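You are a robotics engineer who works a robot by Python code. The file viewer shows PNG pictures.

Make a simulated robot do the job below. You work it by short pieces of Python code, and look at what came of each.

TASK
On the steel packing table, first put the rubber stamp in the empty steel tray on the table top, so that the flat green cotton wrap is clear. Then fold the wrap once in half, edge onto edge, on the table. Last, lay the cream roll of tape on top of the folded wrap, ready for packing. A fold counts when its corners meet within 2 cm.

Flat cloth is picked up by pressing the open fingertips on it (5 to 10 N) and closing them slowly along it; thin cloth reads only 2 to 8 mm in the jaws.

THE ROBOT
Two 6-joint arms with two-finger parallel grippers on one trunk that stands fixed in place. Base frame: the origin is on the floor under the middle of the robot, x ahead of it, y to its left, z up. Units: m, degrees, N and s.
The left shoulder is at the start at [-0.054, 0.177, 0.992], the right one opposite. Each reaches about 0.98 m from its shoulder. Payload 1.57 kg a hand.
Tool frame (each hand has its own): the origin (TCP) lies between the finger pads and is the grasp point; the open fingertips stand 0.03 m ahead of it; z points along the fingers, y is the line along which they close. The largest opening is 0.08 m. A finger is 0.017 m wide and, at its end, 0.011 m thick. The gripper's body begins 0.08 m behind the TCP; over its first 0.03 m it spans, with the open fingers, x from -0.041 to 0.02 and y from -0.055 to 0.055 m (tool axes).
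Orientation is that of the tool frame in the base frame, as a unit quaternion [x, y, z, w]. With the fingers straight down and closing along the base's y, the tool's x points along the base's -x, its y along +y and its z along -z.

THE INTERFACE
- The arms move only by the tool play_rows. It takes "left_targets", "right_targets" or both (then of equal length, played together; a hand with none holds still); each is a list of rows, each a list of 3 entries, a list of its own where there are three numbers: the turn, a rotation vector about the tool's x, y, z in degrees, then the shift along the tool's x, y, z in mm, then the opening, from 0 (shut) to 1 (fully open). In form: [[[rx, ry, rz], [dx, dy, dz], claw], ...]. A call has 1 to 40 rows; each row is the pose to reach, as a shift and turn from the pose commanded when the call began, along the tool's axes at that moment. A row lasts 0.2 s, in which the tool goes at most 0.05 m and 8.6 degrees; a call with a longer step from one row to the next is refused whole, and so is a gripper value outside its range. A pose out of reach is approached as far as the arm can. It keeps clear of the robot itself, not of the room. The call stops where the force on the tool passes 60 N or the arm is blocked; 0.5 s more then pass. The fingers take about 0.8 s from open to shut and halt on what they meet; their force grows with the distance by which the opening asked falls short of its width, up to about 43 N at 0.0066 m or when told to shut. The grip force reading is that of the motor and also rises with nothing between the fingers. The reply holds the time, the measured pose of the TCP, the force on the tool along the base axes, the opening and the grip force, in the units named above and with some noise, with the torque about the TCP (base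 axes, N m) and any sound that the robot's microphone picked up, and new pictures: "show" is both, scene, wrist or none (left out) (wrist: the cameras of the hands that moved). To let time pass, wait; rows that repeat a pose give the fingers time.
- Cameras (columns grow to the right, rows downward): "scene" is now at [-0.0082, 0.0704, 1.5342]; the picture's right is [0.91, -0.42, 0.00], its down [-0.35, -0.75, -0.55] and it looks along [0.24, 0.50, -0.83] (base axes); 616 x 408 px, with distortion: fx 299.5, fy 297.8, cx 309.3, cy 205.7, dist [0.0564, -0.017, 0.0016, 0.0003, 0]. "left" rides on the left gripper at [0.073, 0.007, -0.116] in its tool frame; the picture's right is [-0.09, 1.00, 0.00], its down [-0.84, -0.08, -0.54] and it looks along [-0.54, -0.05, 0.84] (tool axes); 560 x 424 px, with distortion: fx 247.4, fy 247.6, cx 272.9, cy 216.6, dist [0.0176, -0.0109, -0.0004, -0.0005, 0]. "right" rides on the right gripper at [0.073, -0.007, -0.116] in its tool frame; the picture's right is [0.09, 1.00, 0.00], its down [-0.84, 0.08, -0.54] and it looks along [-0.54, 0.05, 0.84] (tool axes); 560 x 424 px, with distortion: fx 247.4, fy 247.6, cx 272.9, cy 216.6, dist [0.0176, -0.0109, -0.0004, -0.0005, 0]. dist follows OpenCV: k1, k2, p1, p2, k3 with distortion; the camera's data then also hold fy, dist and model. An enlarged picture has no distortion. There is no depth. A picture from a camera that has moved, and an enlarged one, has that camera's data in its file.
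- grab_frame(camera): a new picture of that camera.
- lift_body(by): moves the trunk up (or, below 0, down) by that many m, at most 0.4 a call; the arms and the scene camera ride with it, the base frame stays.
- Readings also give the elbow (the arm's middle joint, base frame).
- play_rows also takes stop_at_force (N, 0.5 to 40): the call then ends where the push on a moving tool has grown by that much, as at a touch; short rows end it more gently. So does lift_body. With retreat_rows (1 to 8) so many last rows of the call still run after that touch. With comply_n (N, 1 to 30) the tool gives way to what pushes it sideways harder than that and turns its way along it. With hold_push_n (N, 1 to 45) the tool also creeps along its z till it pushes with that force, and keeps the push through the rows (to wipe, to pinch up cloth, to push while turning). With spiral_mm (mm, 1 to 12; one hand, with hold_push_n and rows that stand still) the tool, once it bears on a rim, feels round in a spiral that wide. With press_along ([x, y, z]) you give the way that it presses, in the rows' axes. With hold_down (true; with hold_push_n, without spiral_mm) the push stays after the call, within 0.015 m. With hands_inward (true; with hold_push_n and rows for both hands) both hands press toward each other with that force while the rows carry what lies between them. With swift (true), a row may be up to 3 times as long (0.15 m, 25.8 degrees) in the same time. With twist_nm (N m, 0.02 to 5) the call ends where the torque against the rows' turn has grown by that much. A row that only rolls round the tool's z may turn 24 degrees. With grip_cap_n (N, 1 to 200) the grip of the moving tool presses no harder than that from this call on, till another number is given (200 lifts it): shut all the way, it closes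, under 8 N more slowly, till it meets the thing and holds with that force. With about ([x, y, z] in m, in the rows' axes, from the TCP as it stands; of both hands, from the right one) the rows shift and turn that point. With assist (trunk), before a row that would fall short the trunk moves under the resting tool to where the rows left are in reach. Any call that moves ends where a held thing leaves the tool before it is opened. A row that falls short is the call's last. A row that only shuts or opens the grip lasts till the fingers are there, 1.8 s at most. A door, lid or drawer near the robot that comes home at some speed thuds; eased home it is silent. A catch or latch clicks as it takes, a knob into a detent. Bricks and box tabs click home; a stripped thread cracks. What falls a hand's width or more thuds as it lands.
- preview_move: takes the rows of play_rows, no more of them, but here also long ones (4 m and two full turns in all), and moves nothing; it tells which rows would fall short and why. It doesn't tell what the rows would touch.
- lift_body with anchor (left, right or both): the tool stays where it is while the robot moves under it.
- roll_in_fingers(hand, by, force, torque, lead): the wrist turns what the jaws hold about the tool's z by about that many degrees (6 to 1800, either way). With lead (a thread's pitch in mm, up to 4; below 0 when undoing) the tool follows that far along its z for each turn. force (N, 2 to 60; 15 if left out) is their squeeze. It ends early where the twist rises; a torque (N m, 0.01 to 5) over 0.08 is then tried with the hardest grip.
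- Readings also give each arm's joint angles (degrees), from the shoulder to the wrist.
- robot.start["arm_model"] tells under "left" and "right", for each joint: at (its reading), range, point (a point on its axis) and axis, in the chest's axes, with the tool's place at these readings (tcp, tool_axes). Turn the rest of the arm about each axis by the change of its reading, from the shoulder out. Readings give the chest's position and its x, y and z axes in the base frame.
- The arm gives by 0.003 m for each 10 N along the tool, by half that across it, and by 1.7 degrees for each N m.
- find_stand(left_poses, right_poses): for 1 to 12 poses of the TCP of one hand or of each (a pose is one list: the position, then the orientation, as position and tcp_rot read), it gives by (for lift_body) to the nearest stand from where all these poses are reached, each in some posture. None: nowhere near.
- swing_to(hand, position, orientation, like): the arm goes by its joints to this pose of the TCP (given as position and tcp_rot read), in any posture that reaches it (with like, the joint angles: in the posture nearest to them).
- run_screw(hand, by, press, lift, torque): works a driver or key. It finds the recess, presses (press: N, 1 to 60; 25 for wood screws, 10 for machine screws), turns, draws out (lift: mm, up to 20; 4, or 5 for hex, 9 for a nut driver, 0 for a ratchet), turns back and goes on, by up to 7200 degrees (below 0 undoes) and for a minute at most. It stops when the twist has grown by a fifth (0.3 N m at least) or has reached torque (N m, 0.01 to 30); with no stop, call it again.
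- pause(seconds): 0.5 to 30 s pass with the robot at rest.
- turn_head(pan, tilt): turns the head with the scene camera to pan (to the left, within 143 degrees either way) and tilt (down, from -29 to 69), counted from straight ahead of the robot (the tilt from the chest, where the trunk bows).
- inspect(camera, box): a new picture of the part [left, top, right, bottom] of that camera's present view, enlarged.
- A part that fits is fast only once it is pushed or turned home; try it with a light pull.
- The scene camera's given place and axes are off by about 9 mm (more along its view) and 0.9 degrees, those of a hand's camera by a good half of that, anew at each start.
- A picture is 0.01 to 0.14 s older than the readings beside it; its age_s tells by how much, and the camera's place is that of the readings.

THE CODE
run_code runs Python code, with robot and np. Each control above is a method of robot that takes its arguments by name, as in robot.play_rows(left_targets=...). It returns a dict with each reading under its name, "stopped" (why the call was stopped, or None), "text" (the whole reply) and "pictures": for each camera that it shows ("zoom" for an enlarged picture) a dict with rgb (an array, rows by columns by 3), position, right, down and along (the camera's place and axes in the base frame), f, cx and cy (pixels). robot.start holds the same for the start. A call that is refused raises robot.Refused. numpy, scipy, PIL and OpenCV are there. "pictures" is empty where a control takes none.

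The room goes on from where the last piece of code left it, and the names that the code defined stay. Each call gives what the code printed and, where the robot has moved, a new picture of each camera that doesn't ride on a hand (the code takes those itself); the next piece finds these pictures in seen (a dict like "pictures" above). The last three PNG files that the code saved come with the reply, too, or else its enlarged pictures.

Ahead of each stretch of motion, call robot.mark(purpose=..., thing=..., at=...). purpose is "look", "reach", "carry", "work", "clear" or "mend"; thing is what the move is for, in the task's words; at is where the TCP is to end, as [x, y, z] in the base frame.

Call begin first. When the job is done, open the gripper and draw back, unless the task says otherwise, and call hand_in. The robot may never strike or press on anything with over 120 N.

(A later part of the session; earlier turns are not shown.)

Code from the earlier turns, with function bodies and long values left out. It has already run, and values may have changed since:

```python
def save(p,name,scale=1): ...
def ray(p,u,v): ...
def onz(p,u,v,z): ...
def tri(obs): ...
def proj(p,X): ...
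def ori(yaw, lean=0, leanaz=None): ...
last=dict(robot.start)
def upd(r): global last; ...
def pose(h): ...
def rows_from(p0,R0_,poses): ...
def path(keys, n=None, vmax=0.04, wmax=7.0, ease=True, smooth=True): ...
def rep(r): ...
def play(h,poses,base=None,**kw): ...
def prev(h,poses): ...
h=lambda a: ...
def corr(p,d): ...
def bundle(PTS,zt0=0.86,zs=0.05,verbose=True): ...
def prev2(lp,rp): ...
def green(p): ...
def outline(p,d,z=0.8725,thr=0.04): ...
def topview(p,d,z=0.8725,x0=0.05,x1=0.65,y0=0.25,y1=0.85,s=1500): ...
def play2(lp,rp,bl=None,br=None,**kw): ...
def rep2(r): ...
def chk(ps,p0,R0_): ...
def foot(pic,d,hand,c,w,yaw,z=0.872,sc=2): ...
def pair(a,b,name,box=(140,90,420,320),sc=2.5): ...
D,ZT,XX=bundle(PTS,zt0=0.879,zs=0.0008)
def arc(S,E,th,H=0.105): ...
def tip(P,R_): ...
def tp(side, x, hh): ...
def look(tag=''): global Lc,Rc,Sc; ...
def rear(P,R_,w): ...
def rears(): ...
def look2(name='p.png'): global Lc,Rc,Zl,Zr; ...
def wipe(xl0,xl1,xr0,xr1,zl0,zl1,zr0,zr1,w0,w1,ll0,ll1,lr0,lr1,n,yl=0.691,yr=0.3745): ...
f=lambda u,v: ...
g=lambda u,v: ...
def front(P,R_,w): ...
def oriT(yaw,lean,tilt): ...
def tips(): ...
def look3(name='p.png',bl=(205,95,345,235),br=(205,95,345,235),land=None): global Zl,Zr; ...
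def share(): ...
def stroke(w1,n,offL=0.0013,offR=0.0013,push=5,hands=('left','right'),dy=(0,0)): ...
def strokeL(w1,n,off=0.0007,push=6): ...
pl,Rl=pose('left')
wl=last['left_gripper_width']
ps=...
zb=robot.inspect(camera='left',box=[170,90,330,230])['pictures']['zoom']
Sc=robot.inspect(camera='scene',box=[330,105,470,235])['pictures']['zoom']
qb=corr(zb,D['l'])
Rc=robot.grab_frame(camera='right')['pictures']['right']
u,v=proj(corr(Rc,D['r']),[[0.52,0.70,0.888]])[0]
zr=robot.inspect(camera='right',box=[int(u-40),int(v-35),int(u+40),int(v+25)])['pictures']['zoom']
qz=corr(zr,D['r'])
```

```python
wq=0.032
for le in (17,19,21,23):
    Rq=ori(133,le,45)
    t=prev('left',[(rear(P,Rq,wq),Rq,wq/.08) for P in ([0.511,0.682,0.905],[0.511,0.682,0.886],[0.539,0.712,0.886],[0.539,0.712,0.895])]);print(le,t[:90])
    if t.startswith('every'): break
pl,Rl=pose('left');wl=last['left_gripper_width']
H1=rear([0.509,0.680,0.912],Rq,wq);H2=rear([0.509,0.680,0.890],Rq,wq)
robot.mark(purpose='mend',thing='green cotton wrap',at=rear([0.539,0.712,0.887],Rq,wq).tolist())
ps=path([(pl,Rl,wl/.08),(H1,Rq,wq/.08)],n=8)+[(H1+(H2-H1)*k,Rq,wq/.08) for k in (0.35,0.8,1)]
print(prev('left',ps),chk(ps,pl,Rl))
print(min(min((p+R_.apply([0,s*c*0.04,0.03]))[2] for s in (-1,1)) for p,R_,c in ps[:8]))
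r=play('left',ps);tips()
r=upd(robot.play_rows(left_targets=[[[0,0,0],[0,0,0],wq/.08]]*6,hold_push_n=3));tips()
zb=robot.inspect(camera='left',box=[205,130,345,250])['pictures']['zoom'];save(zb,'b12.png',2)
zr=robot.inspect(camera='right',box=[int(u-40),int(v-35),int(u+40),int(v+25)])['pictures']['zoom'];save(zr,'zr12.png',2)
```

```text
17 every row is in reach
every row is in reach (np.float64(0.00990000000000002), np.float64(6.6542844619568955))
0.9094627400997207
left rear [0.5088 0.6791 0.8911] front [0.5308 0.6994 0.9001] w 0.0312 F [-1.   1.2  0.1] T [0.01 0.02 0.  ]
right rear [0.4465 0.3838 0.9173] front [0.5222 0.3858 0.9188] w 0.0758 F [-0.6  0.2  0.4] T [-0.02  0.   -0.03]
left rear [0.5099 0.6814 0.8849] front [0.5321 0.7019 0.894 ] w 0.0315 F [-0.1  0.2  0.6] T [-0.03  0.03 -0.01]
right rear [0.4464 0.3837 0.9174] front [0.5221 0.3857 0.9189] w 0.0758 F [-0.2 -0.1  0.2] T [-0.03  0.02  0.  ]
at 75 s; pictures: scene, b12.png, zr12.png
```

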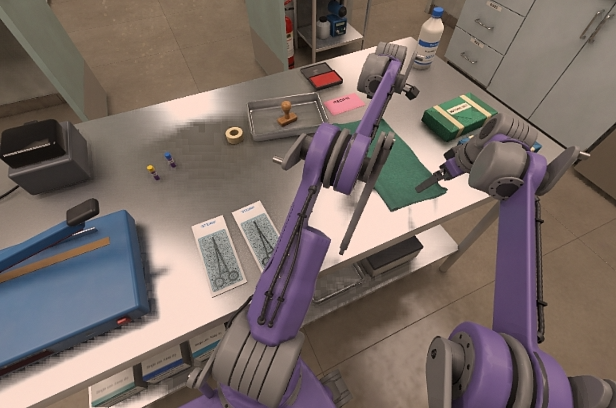

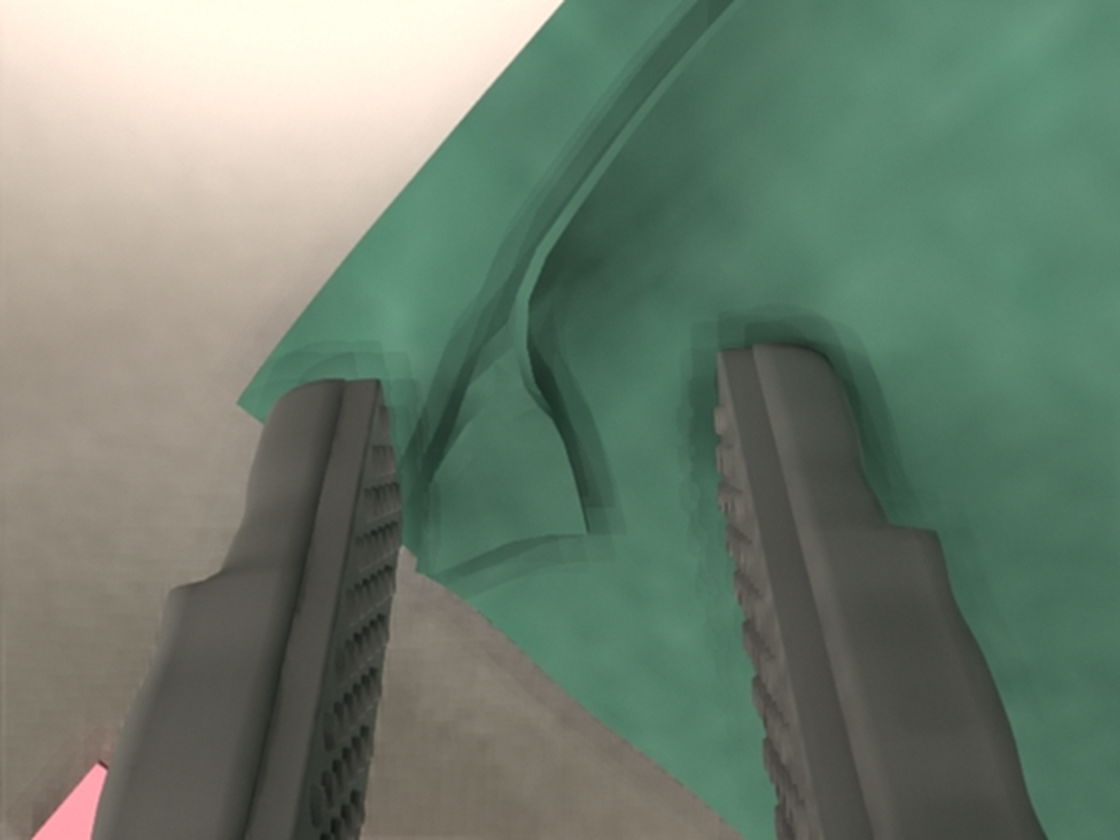

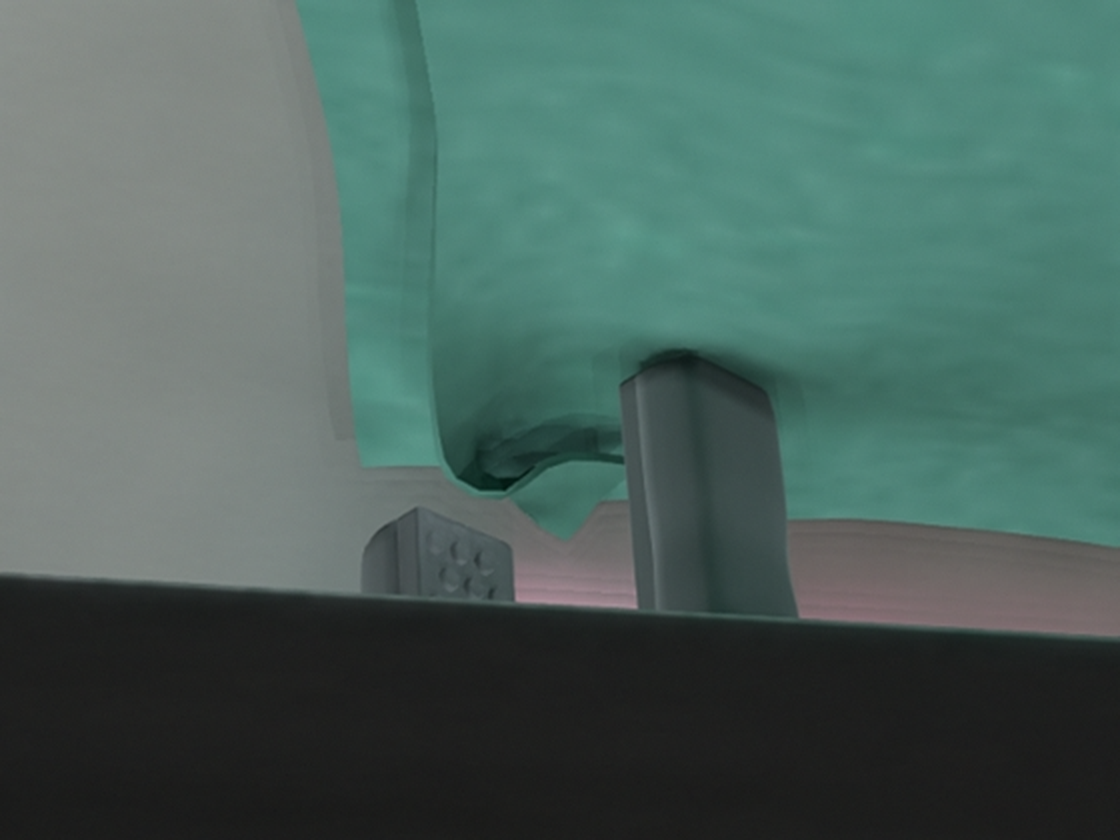

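```python
pl,Rl=pose('left');wl=wq
dq=np.array([np.cos(np.radians(45)),np.sin(np.radians(45)),0])
ps=[(pl+dq*s+[0,0,0.001],Rl,wl/.08) for s in (0.001,0.006,0.012,0.017,0.021,0.025,0.028,0.031)]
r=play('left',ps);tips()
zb=robot.inspect(camera='left',box=[225,130,365,250])['pictures']['zoom'];save(zb,'b13.png',2)
zr=robot.inspect(camera='right',box=[int(u-40),int(v-35),int(u+40),int(v+25)])['pictures']['zoom'];save(zr,'zr13.png',2)
```

```text
left rear [0.531  0.7038 0.8873] front [0.5531 0.7242 0.8963] w 0.0314 F [ 1.  -0.4 -0.8] T [0.   0.05 0.  ]
right rear [0.4466 0.3839 0.9172] front [0.5223 0.3859 0.9187] w 0.0758 F [ 0.   0.7 -1.2] T [ 0.03  0.   -0.02]
at 77 s; pictures: scene, b13.png, zr13.png
```

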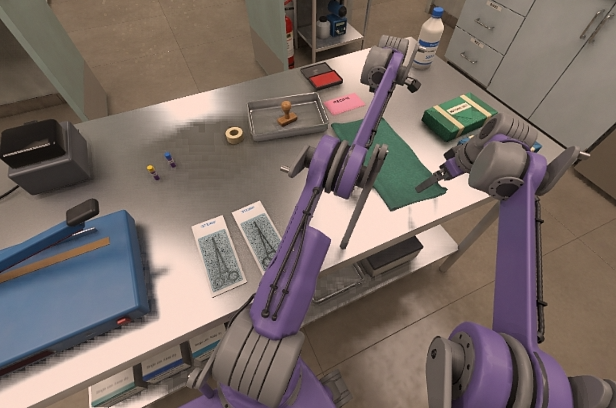

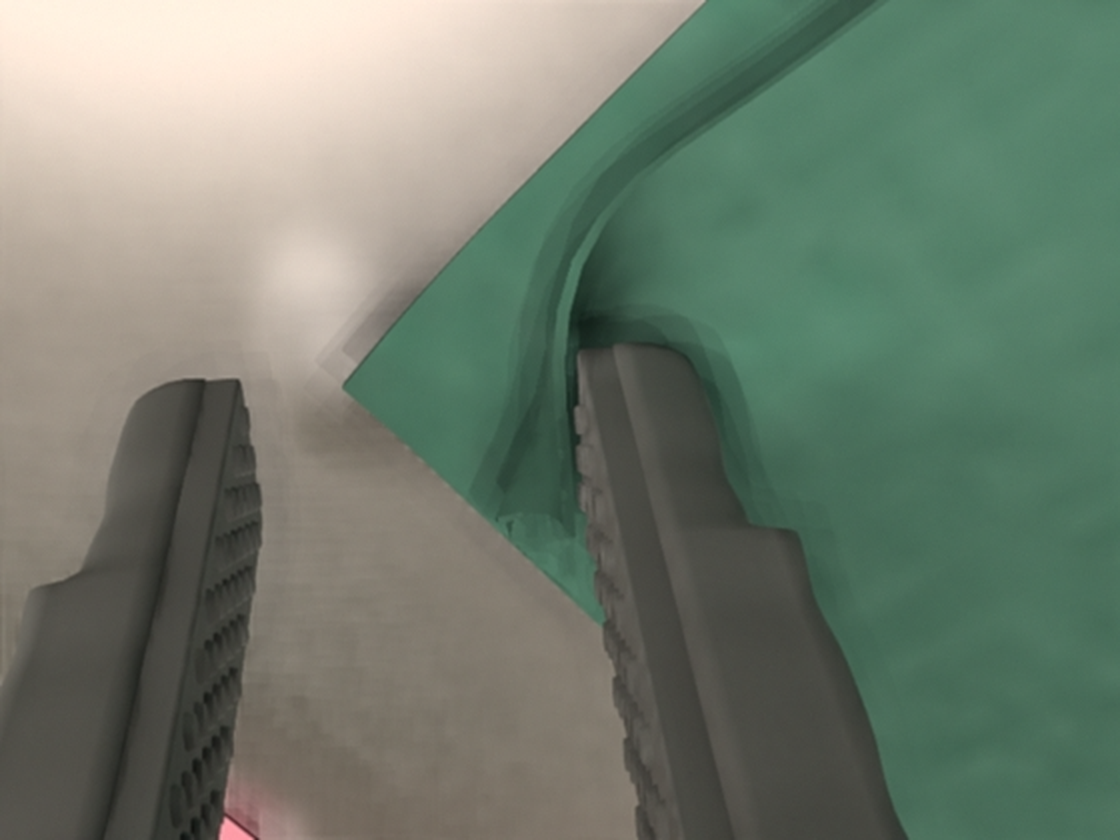

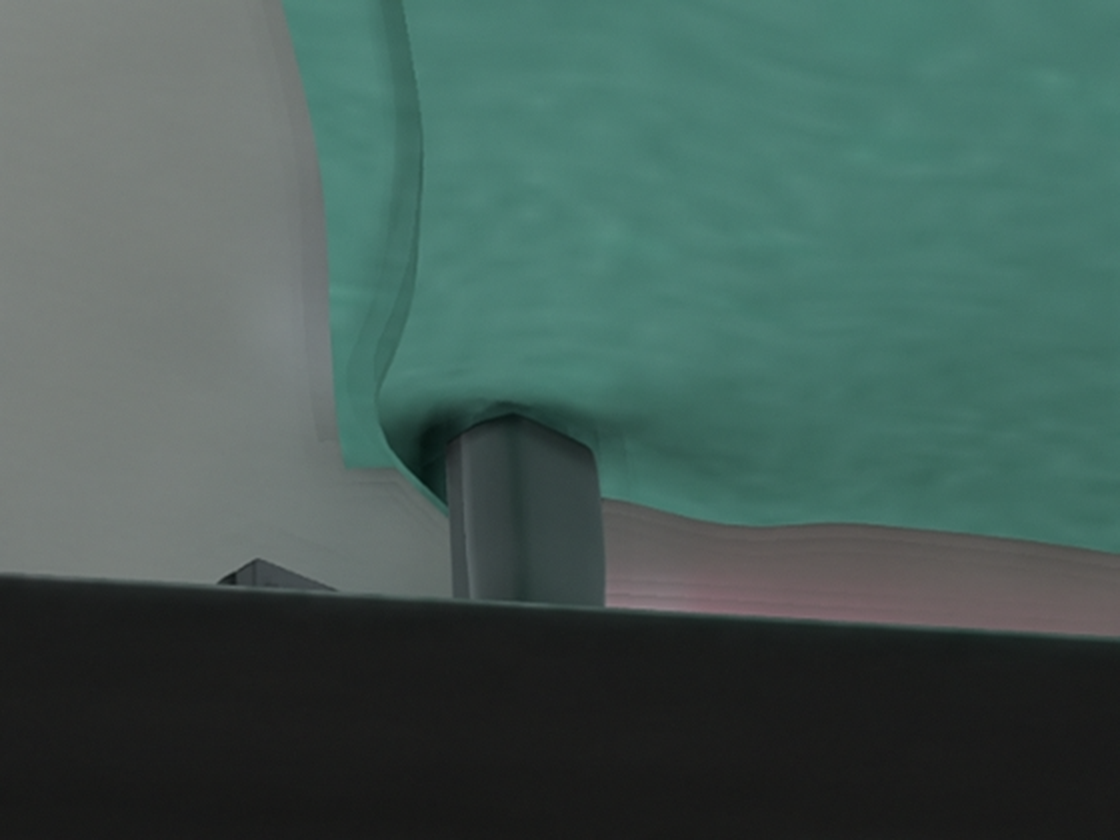

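```python
pl,Rl=pose('left');P0=pl+Rl.apply([0,wq/2,0.03])
for dl in (0,2,4):
    ps=[]
    for s in (0.004,0.008,0.012,0.0155,0.017):
        Rn=ori(133,17+dl*s/0.017,45);ps.append((rear(P0+dq*s+[0,0,-0.0005],Rn,wq),Rn,wq/.08))
    t=prev('left',ps+[(ps[-1][0]+[0,0,0.012],ps[-1][1],wq/.08)]);print(dl,t[:80])
    if t.startswith('every'): break
robot.mark(purpose='mend',thing='green cotton wrap',at=ps[-1][0].tolist())
r=play('left',ps);tips()
zb=robot.inspect(camera='left',box=[235,130,375,250])['pictures']['zoom'];save(zb,'b14.png',2)
zr=robot.inspect(camera='right',box=[int(u-45),int(v-35),int(u+35),int(v+25)])['pictures']['zoom'];save(zr,'zr14.png',2)
```

```text
0 left hand would fall short: row 6 (row 6: the arm is stretched; short by 0.013 m
2 every row is in reach
left rear [0.5434 0.7155 0.8852] front [0.565  0.7358 0.8954] w 0.0314 F [ 1.1 -0.3  0.3] T [-0.01  0.01  0.  ]
right rear [0.4464 0.3837 0.9173] front [0.5221 0.3857 0.9188] w 0.0758 F [ 0.5 -0.8  0.4] T [ 0.02  0.01 -0.01]
at 78 s; pictures: scene, b14.png, zr14.png
```

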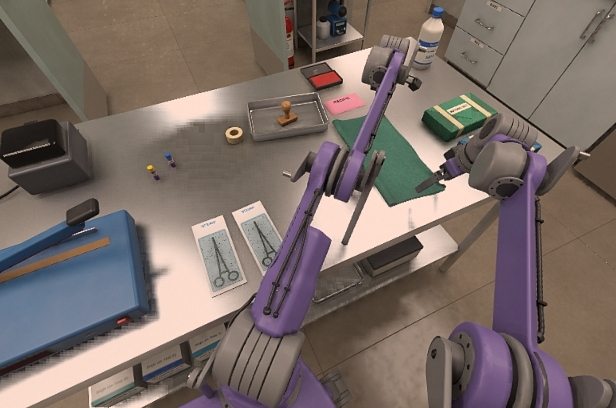

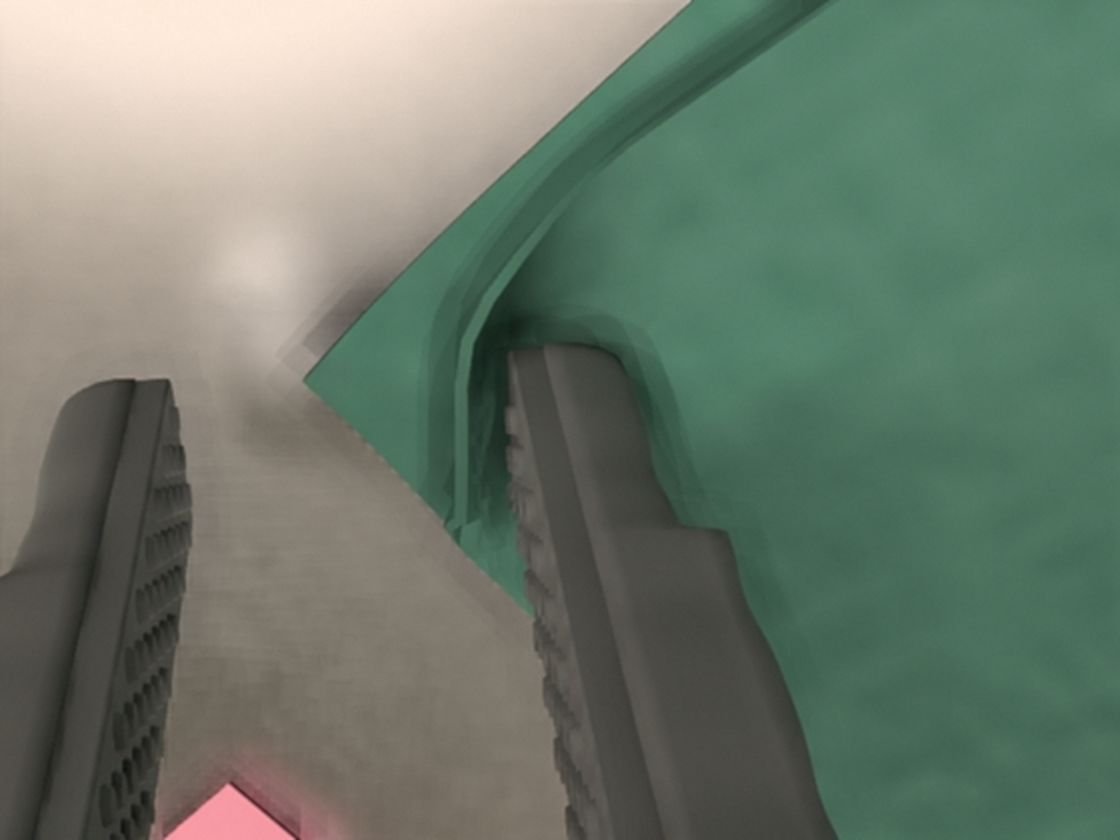

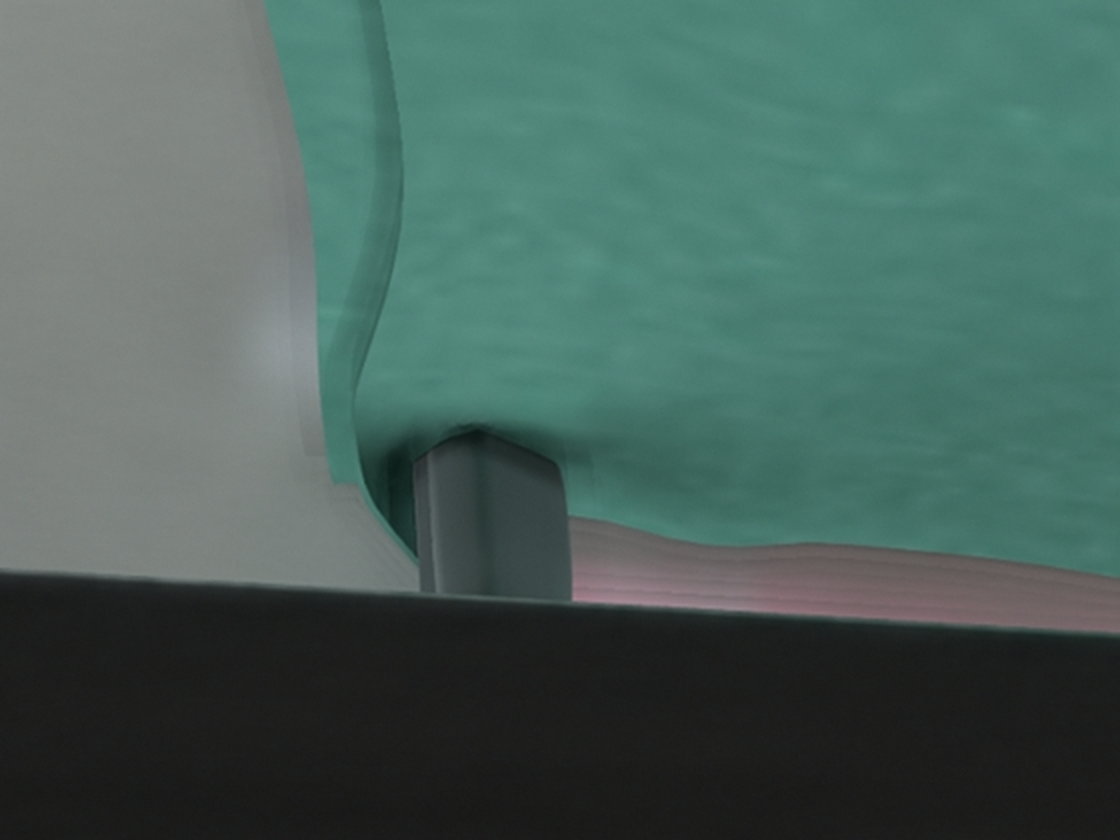

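```python
pl,Rl=pose('left');P0=pl+Rl.apply([0,wq/2,0.03]);sq=np.array([-dq[1],dq[0],0])
steps=[(-0.001,0.004,0.0,0.15),(0.001,0.008,0.002,0.4),(0.006,0.0085,0.003,0.65),(0.011,0.0075,0.003,0.85),(0.015,0.0055,0.003,1),(0.018,0.004,0.003,1)]
for dl in (3,5,7,9):
    ps=[]
    for s,dz_,lat,k in steps:
        Rn=ori(133,19+dl*k,45);ps.append((rear(P0+dq*s+sq*lat+[0,0,dz_],Rn,wq),Rn,wq/.08))
    t=prev('left',ps+[(ps[-1][0]+dq*0.003+[0,0,0.012],ps[-1][1],wq/.08)]);print(dl,t[:80])
    if t.startswith('every'): break
robot.mark(purpose='mend',thing='green cotton wrap',at=ps[-1][0].tolist())
r=play('left',ps);tips()
zb=robot.inspect(camera='left',box=[235,130,375,250])['pictures']['zoom'];save(zb,'b15.png',2)
zr=robot.inspect(camera='right',box=[int(u-45),int(v-35),int(u+35),int(v+25)])['pictures']['zoom'];save(zr,'zr15.png',2)
```

```text
3 left hand would fall short: row 7 (row 7: the arm is stretched; short by 0.008 m
5 every row is in reach
left rear [0.5524 0.73   0.8882] front [0.5734 0.7494 0.901 ] w 0.0314 F [0.4 1.1 0. ] T [ 0.    0.   -0.01]
right rear [0.4466 0.384  0.9171] front [0.5223 0.386  0.9186] w 0.0758 F [0.3 0.5 0.2] T [ 0.    0.02 -0.01]
at 79 s; pictures: scene, b15.png, zr15.png
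```

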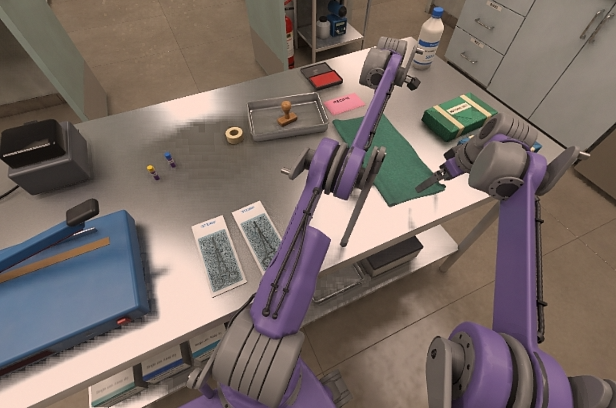

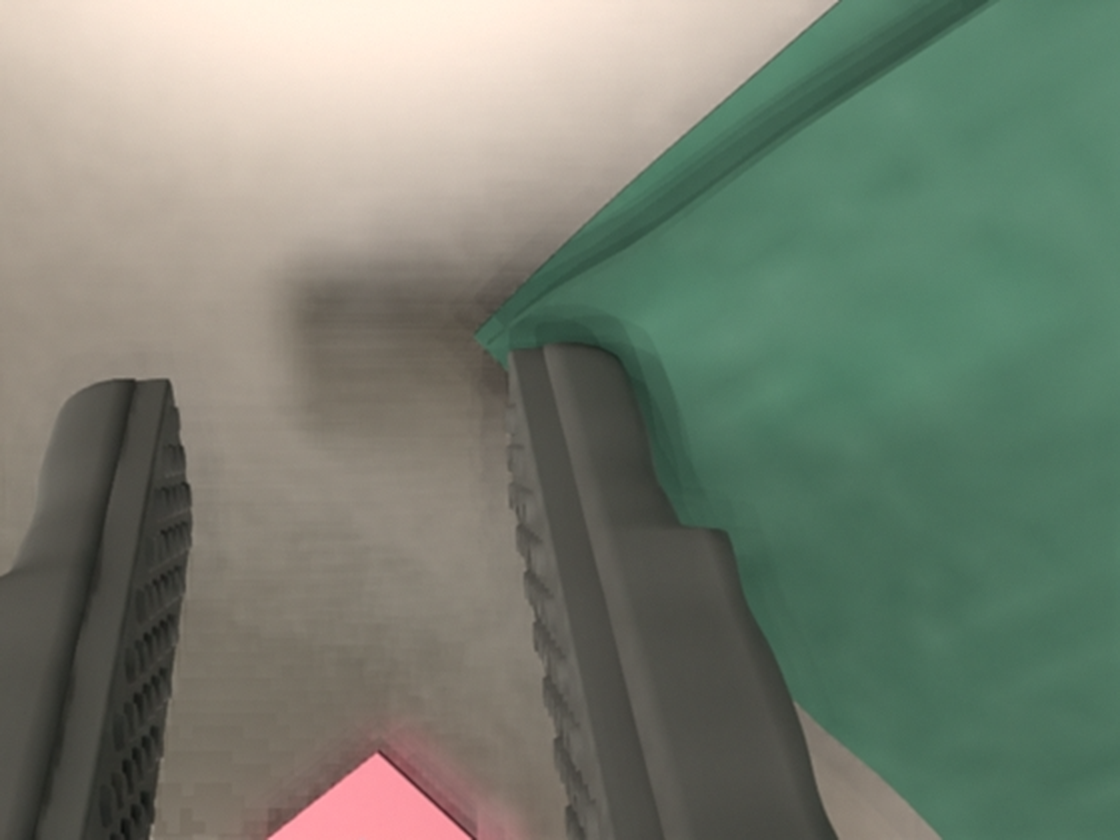

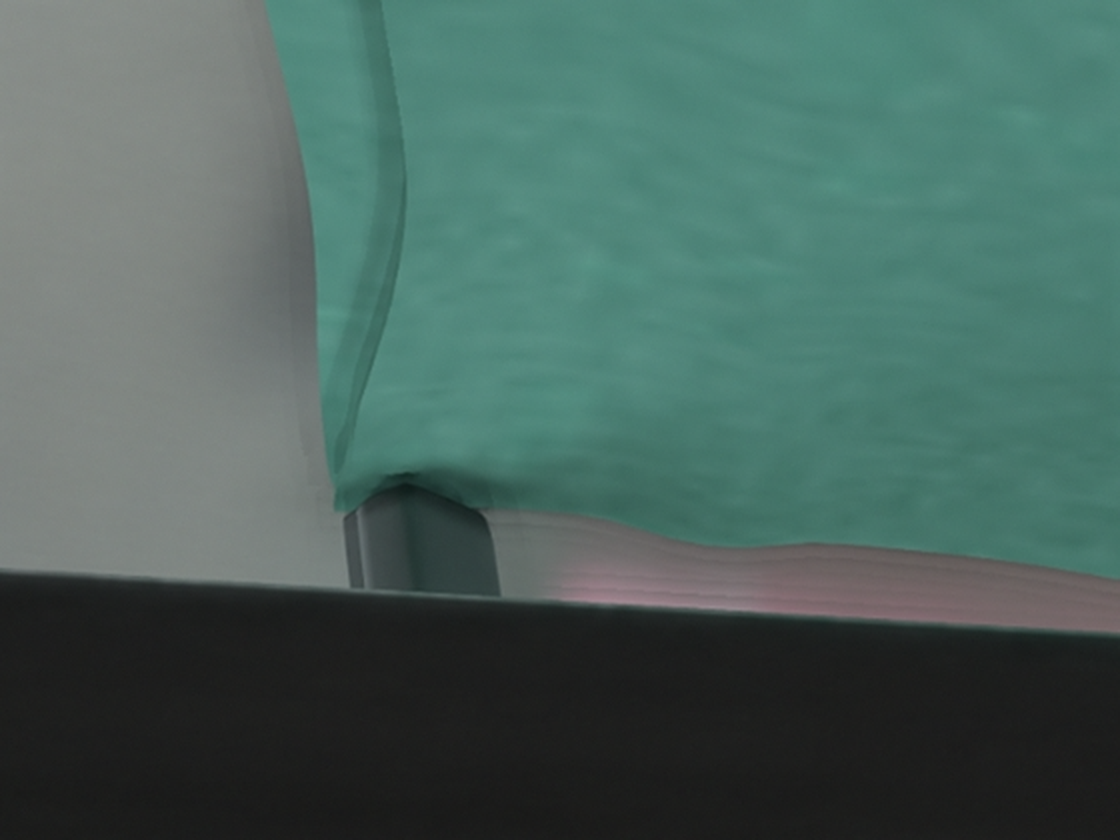

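```python
r=upd(robot.play_rows(left_targets=[[[0,0,0],[0,0,0],wq/.08]]*7,hold_push_n=5));tips()
pl,Rl=pose('left')
robot.mark(purpose='clear',thing='green cotton wrap',at=(pl+[-0.03,-0.03,0.05]).tolist())
ps=[(pl+d,Rl,wq/.08) for d in ([0,0,0.005],[-0.002,-0.002,0.017],[-0.010,-0.010,0.033],[-0.022,-0.022,0.045],[-0.03,-0.03,0.05])]
t=prev('left',ps);print(t)
r=play('left',ps);tips()
zb=robot.inspect(camera='left',box=[140,70,340,250])['pictures']['zoom'];save(zb,'b16.png',2)
zr=robot.inspect(camera='right',box=[int(u-45),int(v-35),int(u+35),int(v+25)])['pictures']['zoom'];save(zr,'zr16.png',2)
Rc=robot.grab_frame(camera='right')['pictures']['right'];save(Rc,'r16.png',2)
```

```text
left rear [0.5548 0.7308 0.887 ] front [0.5759 0.7501 0.8997] w 0.0313 F [-0.4 -1.6  5.4] T [-0.07 -0.01  0.01]
right rear [0.4463 0.3834 0.9175] front [0.522  0.3854 0.919 ] w 0.0758 F [ 0.7  0.9 -0.7] T [ 0.02 -0.01  0.05]
every row is in reach
left rear [0.5251 0.702  0.9347] front [0.5462 0.7215 0.9475] w 0.0314 F [0.3 0.7 0. ] T [-0.01 -0.01 -0.01]
right rear [0.4464 0.3837 0.9173] front [0.5221 0.3857 0.9188] w 0.0758 F [ 0.8 -0.4  0.3] T [-0.01 -0.02  0.  ]
at 83 s; pictures: scene, b16.png, zr16.png, r16.png
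```

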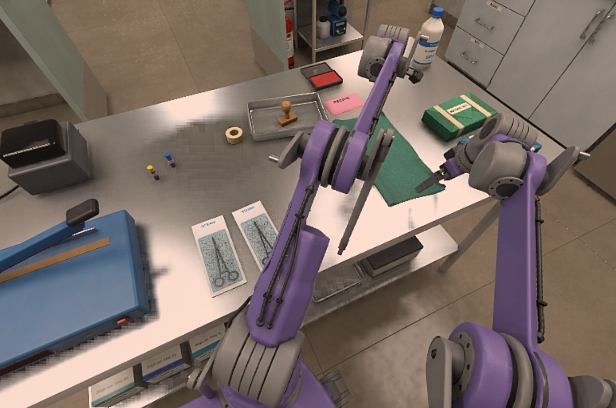

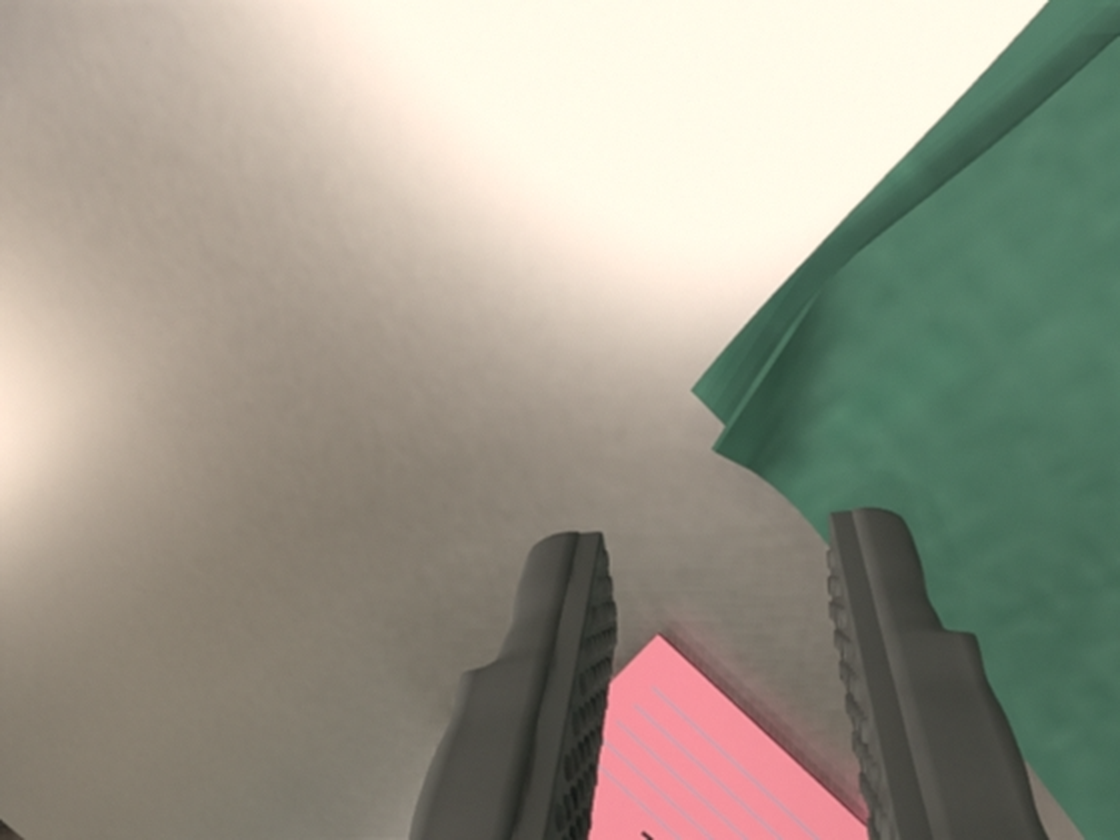

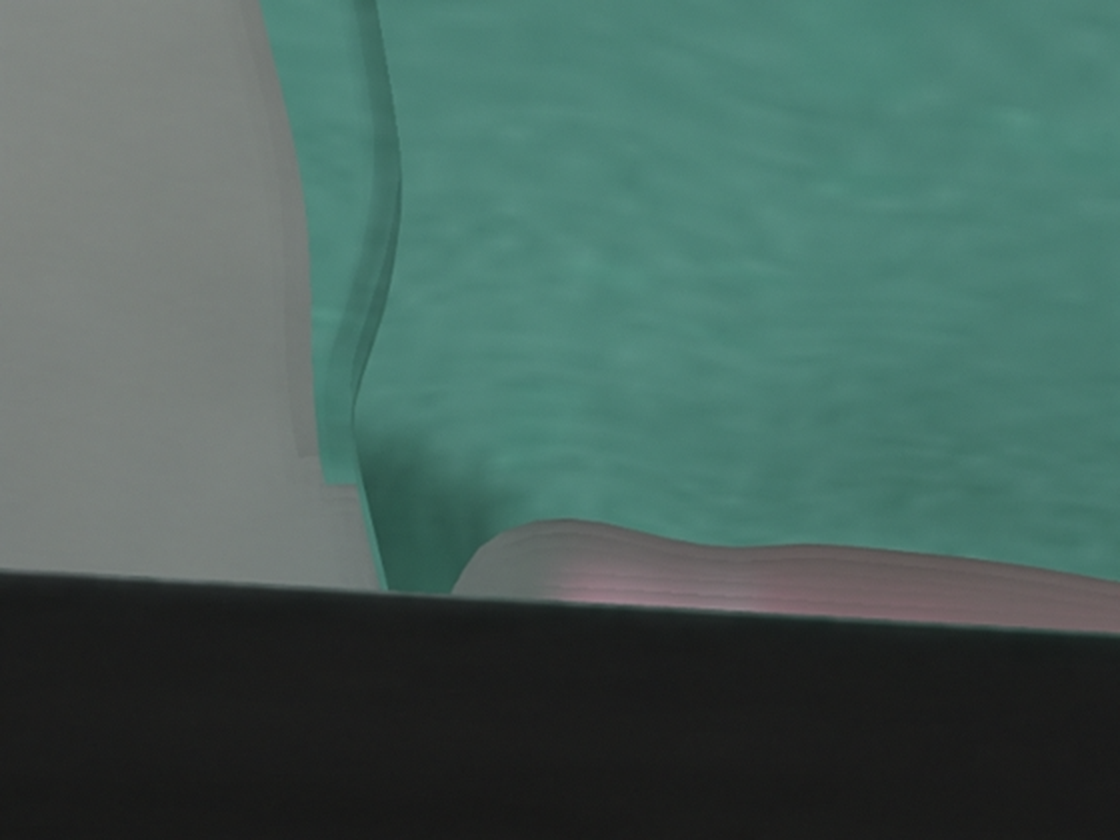

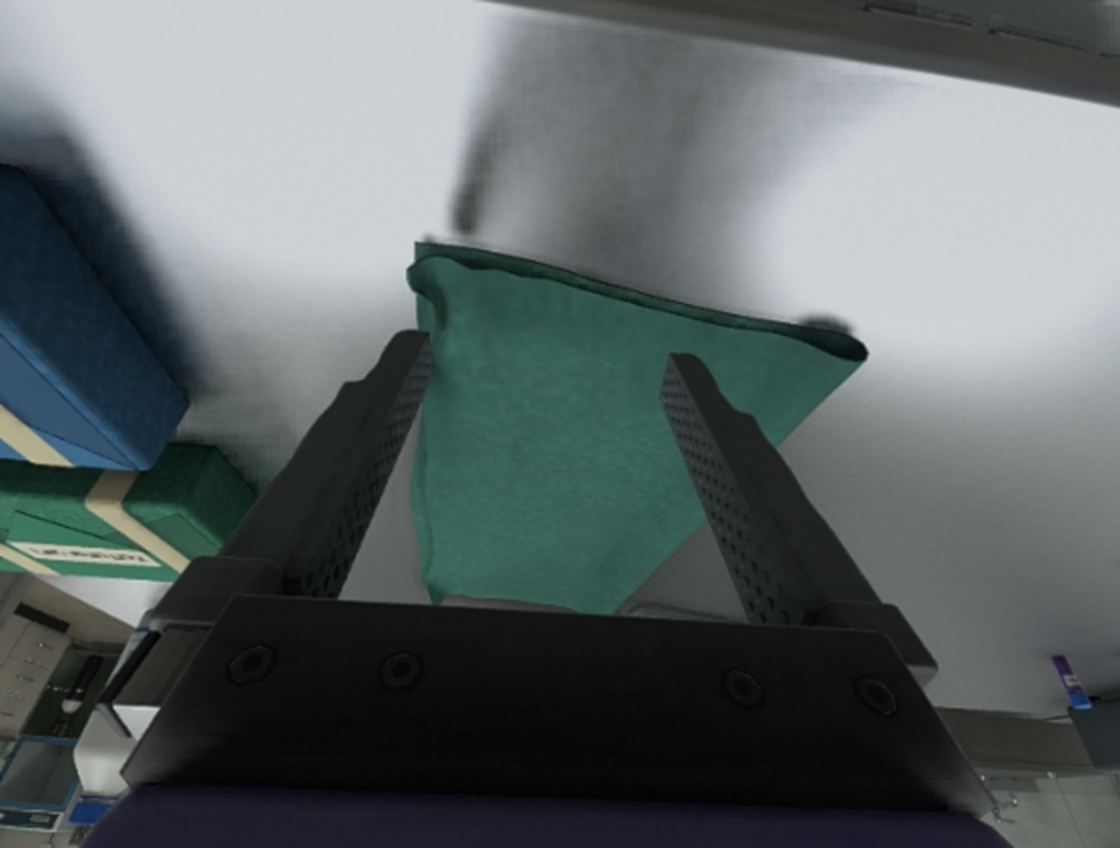

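```python
qb=corr(zb,D['l']);qz=corr(zr,D['r'])
print('B',tri([(qb,*g(692,390)),(qz,*g(325,485))]))
for z in (0.89,0.895,0.90,0.905,0.91):
    X=onz(qb,*g(712,448),z);print(z,X,proj(qz,X)*2)
Sc=robot.inspect(camera='scene',box=[365,95,425,145])['pictures']['zoom'];save(Sc,'a17.png',2)
zs=robot.inspect(camera='scene',box=[425,172,455,198])['pictures']['zoom']
zq=robot.inspect(camera='right',box=[185,105,265,185])['pictures']['zoom']
save(zs,'zs17.png',2);save(zq,'zq17.png',2)
```

```text
B (array([0.5621, 0.7278, 0.8814]), [0.0007, 0.0007])
0.89 [0.5522 0.7285 0.89  ] [[383.2049 558.2026]]
0.895 [0.5519 0.7252 0.895 ] [[376.3067 589.4667]]
0.9 [0.5516 0.7219 0.9   ] [[369.2326 621.5278]]
0.905 [0.5513 0.7186 0.905 ] [[361.9759 654.4169]]
0.91 [0.5511 0.7153 0.91  ] [[354.5293 688.1664]]
at 83 s; pictures: a17.png, zs17.png, zq17.png
```

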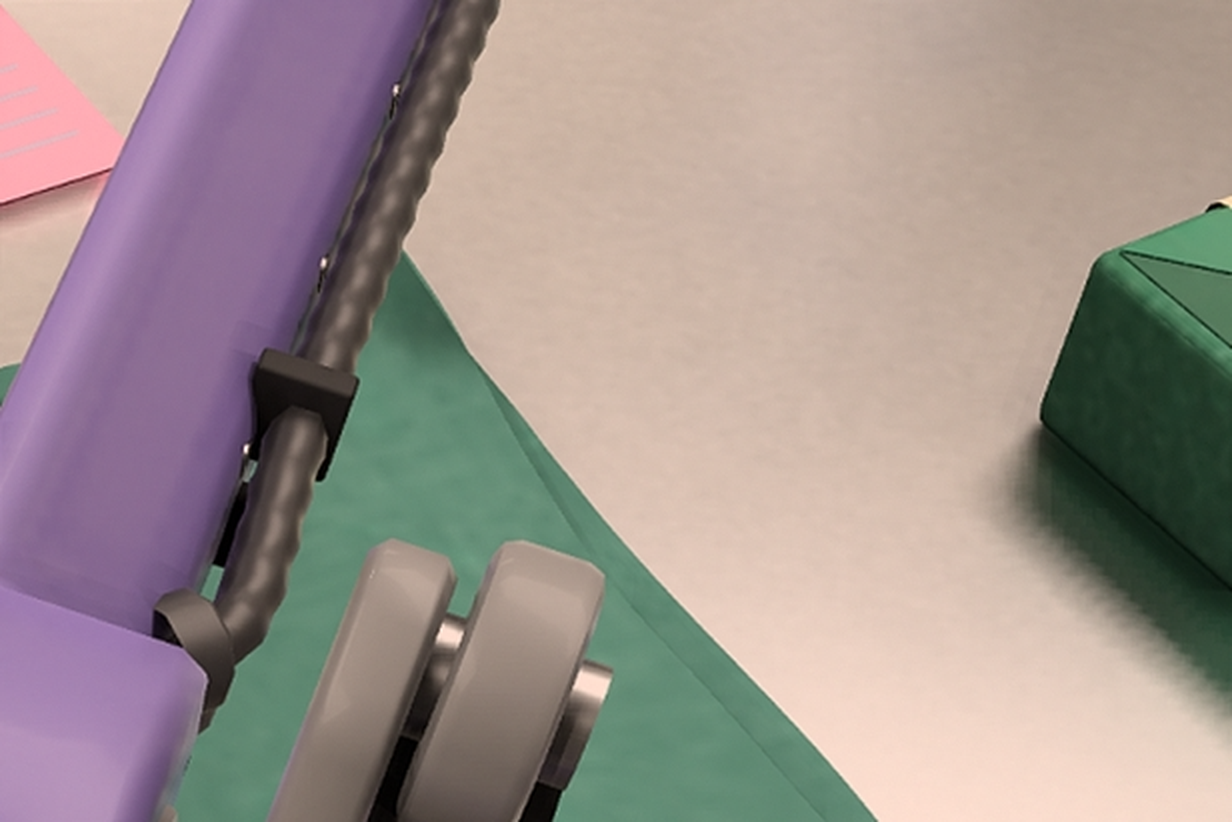

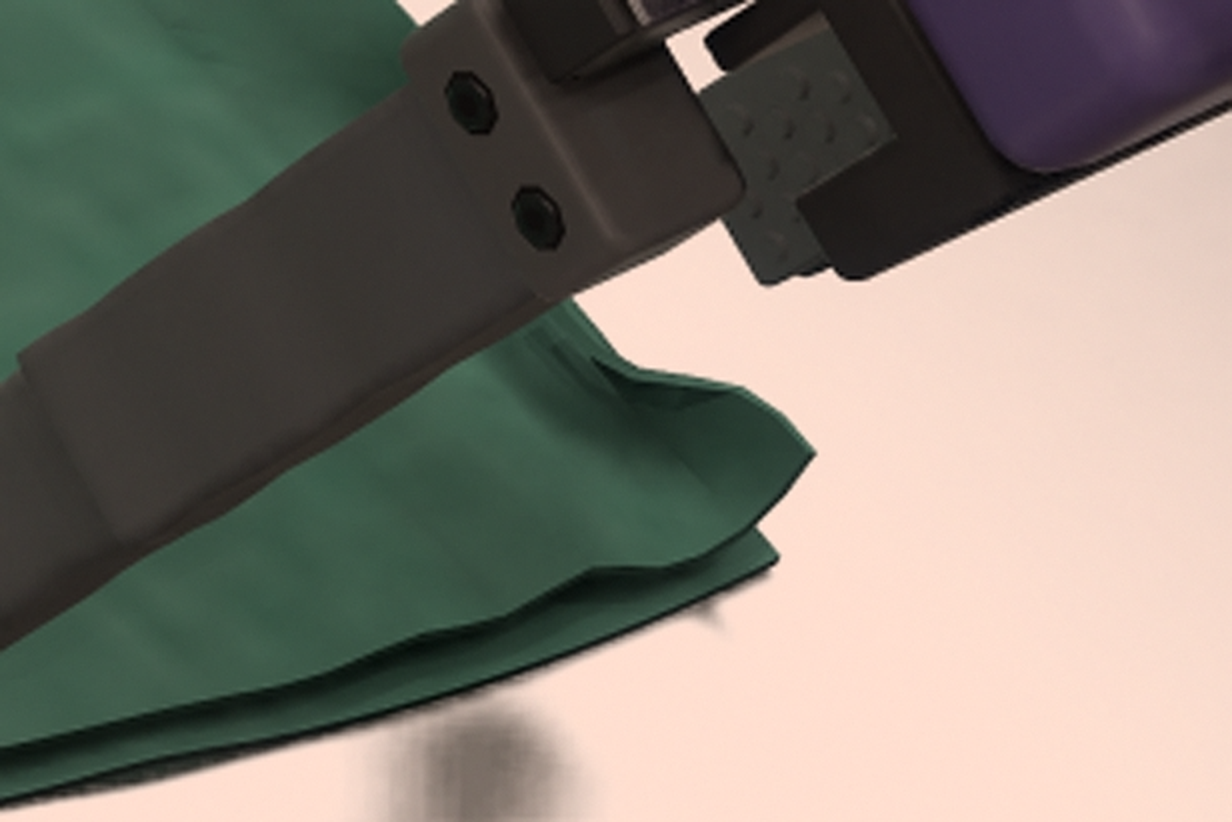

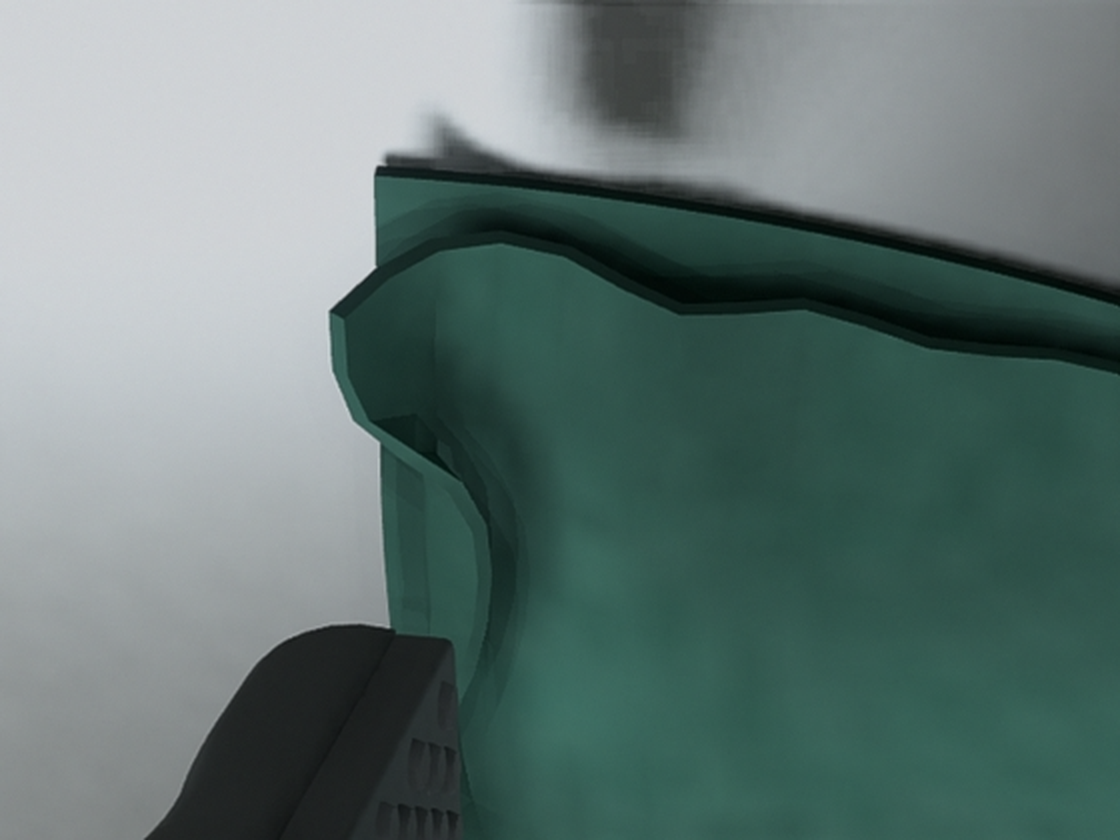

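```python
qs=corr(zs,D['s']);qq=corr(zq,D['r'])
A1=tri([(qs,*g(778,558)),(qq,*g(377,170))]);A2=tri([(qs,*g(815,453)),(qq,*g(332,312))]);print(A1,A2,np.linalg.norm(A1[0]-A2[0]))
qa=corr(Sc,D['s'])
for z in (0.895,0.90,0.905,0.91):
    X=onz(qb,*g(712,448),z);print(z,X,proj(qa,X)*2,np.linalg.norm(X-[0.5621,0.7278,0.8814]))
print(proj(qa,[0.5621,0.7278,0.8814])*2)
```

```text
(array([0.5326, 0.3681, 0.8819]), [0.0006, 0.0006]) (array([0.5331, 0.3704, 0.8938]), [0.0006, 0.0006]) 0.012130165952601774
0.895 [0.5519 0.7252 0.895 ] [[372.6766 219.5328]] 0.017184233991372012
0.9 [0.5516 0.7219 0.9   ] [[384.965 208.748]] 0.022136189666372087
0.905 [0.5513 0.7186 0.905 ] [[397.3996 197.8348]] 0.02750603225550627
0.91 [0.5511 0.7153 0.91  ] [[409.9831 186.791 ]] 0.03309094514147766
[[395.5188 253.342 ]]
at 83 s; pictures: none, as the robot has not moved
```

```python
wm=0.030
for le in (22,25,28,31,34):
    Rm=oriT(95,le,0)
    t=prev('left',[(front(P,Rm,wm),Rm,wm/.08) for P in ([0.532,0.723,0.912],[0.554,0.726,0.885],[0.548,0.722,0.905])]);print(le,t[:90])
    if t.startswith('every'): break
LE=le
pl,Rl=pose('left')
robot.mark(purpose='mend',thing='green cotton wrap',at=front([0.553,0.726,0.886],Rm,wm).tolist())
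ps=path([(pl,Rl,wq/.08),(front([0.526,0.720,0.918],Rm,wm),Rm,wq/.08)],n=9)
ps+=[(front(P,Rm,wm),Rm,wq/.08) for P in ([0.528,0.722,0.906],[0.532,0.7235,0.899])]
print(prev('left',ps),chk(ps,pl,Rl))
print(np.array([[(p+R_.apply([0,s*c*0.04,0.03]))[2] for s in (-1,1)] for p,R_,c in ps]).T)
r=play('left',ps);tips()
zb=robot.inspect(camera='left',box=[180,120,340,250])['pictures']['zoom'];save(zb,'b18.png',2)
zr=robot.inspect(camera='right',box=[int(u-45),int(v-35),int(u+35),int(v+25)])['pictures']['zoom'];save(zr,'zr18.png',2)
```

```text
22 left hand would fall short: row 2, 3 (row 2: the arm is stretched; short by 0.018 m and 0.
25 every row is in reach
every row is in reach (np.float64(0.012328828005937964), np.float64(6.614011935999122))
[[0.9466 0.9433 0.939  0.9347 0.9305 0.9263 0.9221 0.919  0.918  0.906
  0.899 ]
 [0.9338 0.9315 0.9287 0.9261 0.9238 0.9216 0.9197 0.9184 0.918  0.906
  0.899 ]]
left rear [0.5021 0.7195 0.8988] front [0.5334 0.7224 0.8989] w 0.0314 F [ 0.6 -0.1  0.2] T [ 0.   -0.03  0.03]
right rear [0.4465 0.3837 0.9174] front [0.5222 0.3857 0.9189] w 0.0758 F [ 0.9  0.2 -0.3] T [-0.01  0.04  0.01]
at 85 s; pictures: scene, b18.png, zr18.png
```

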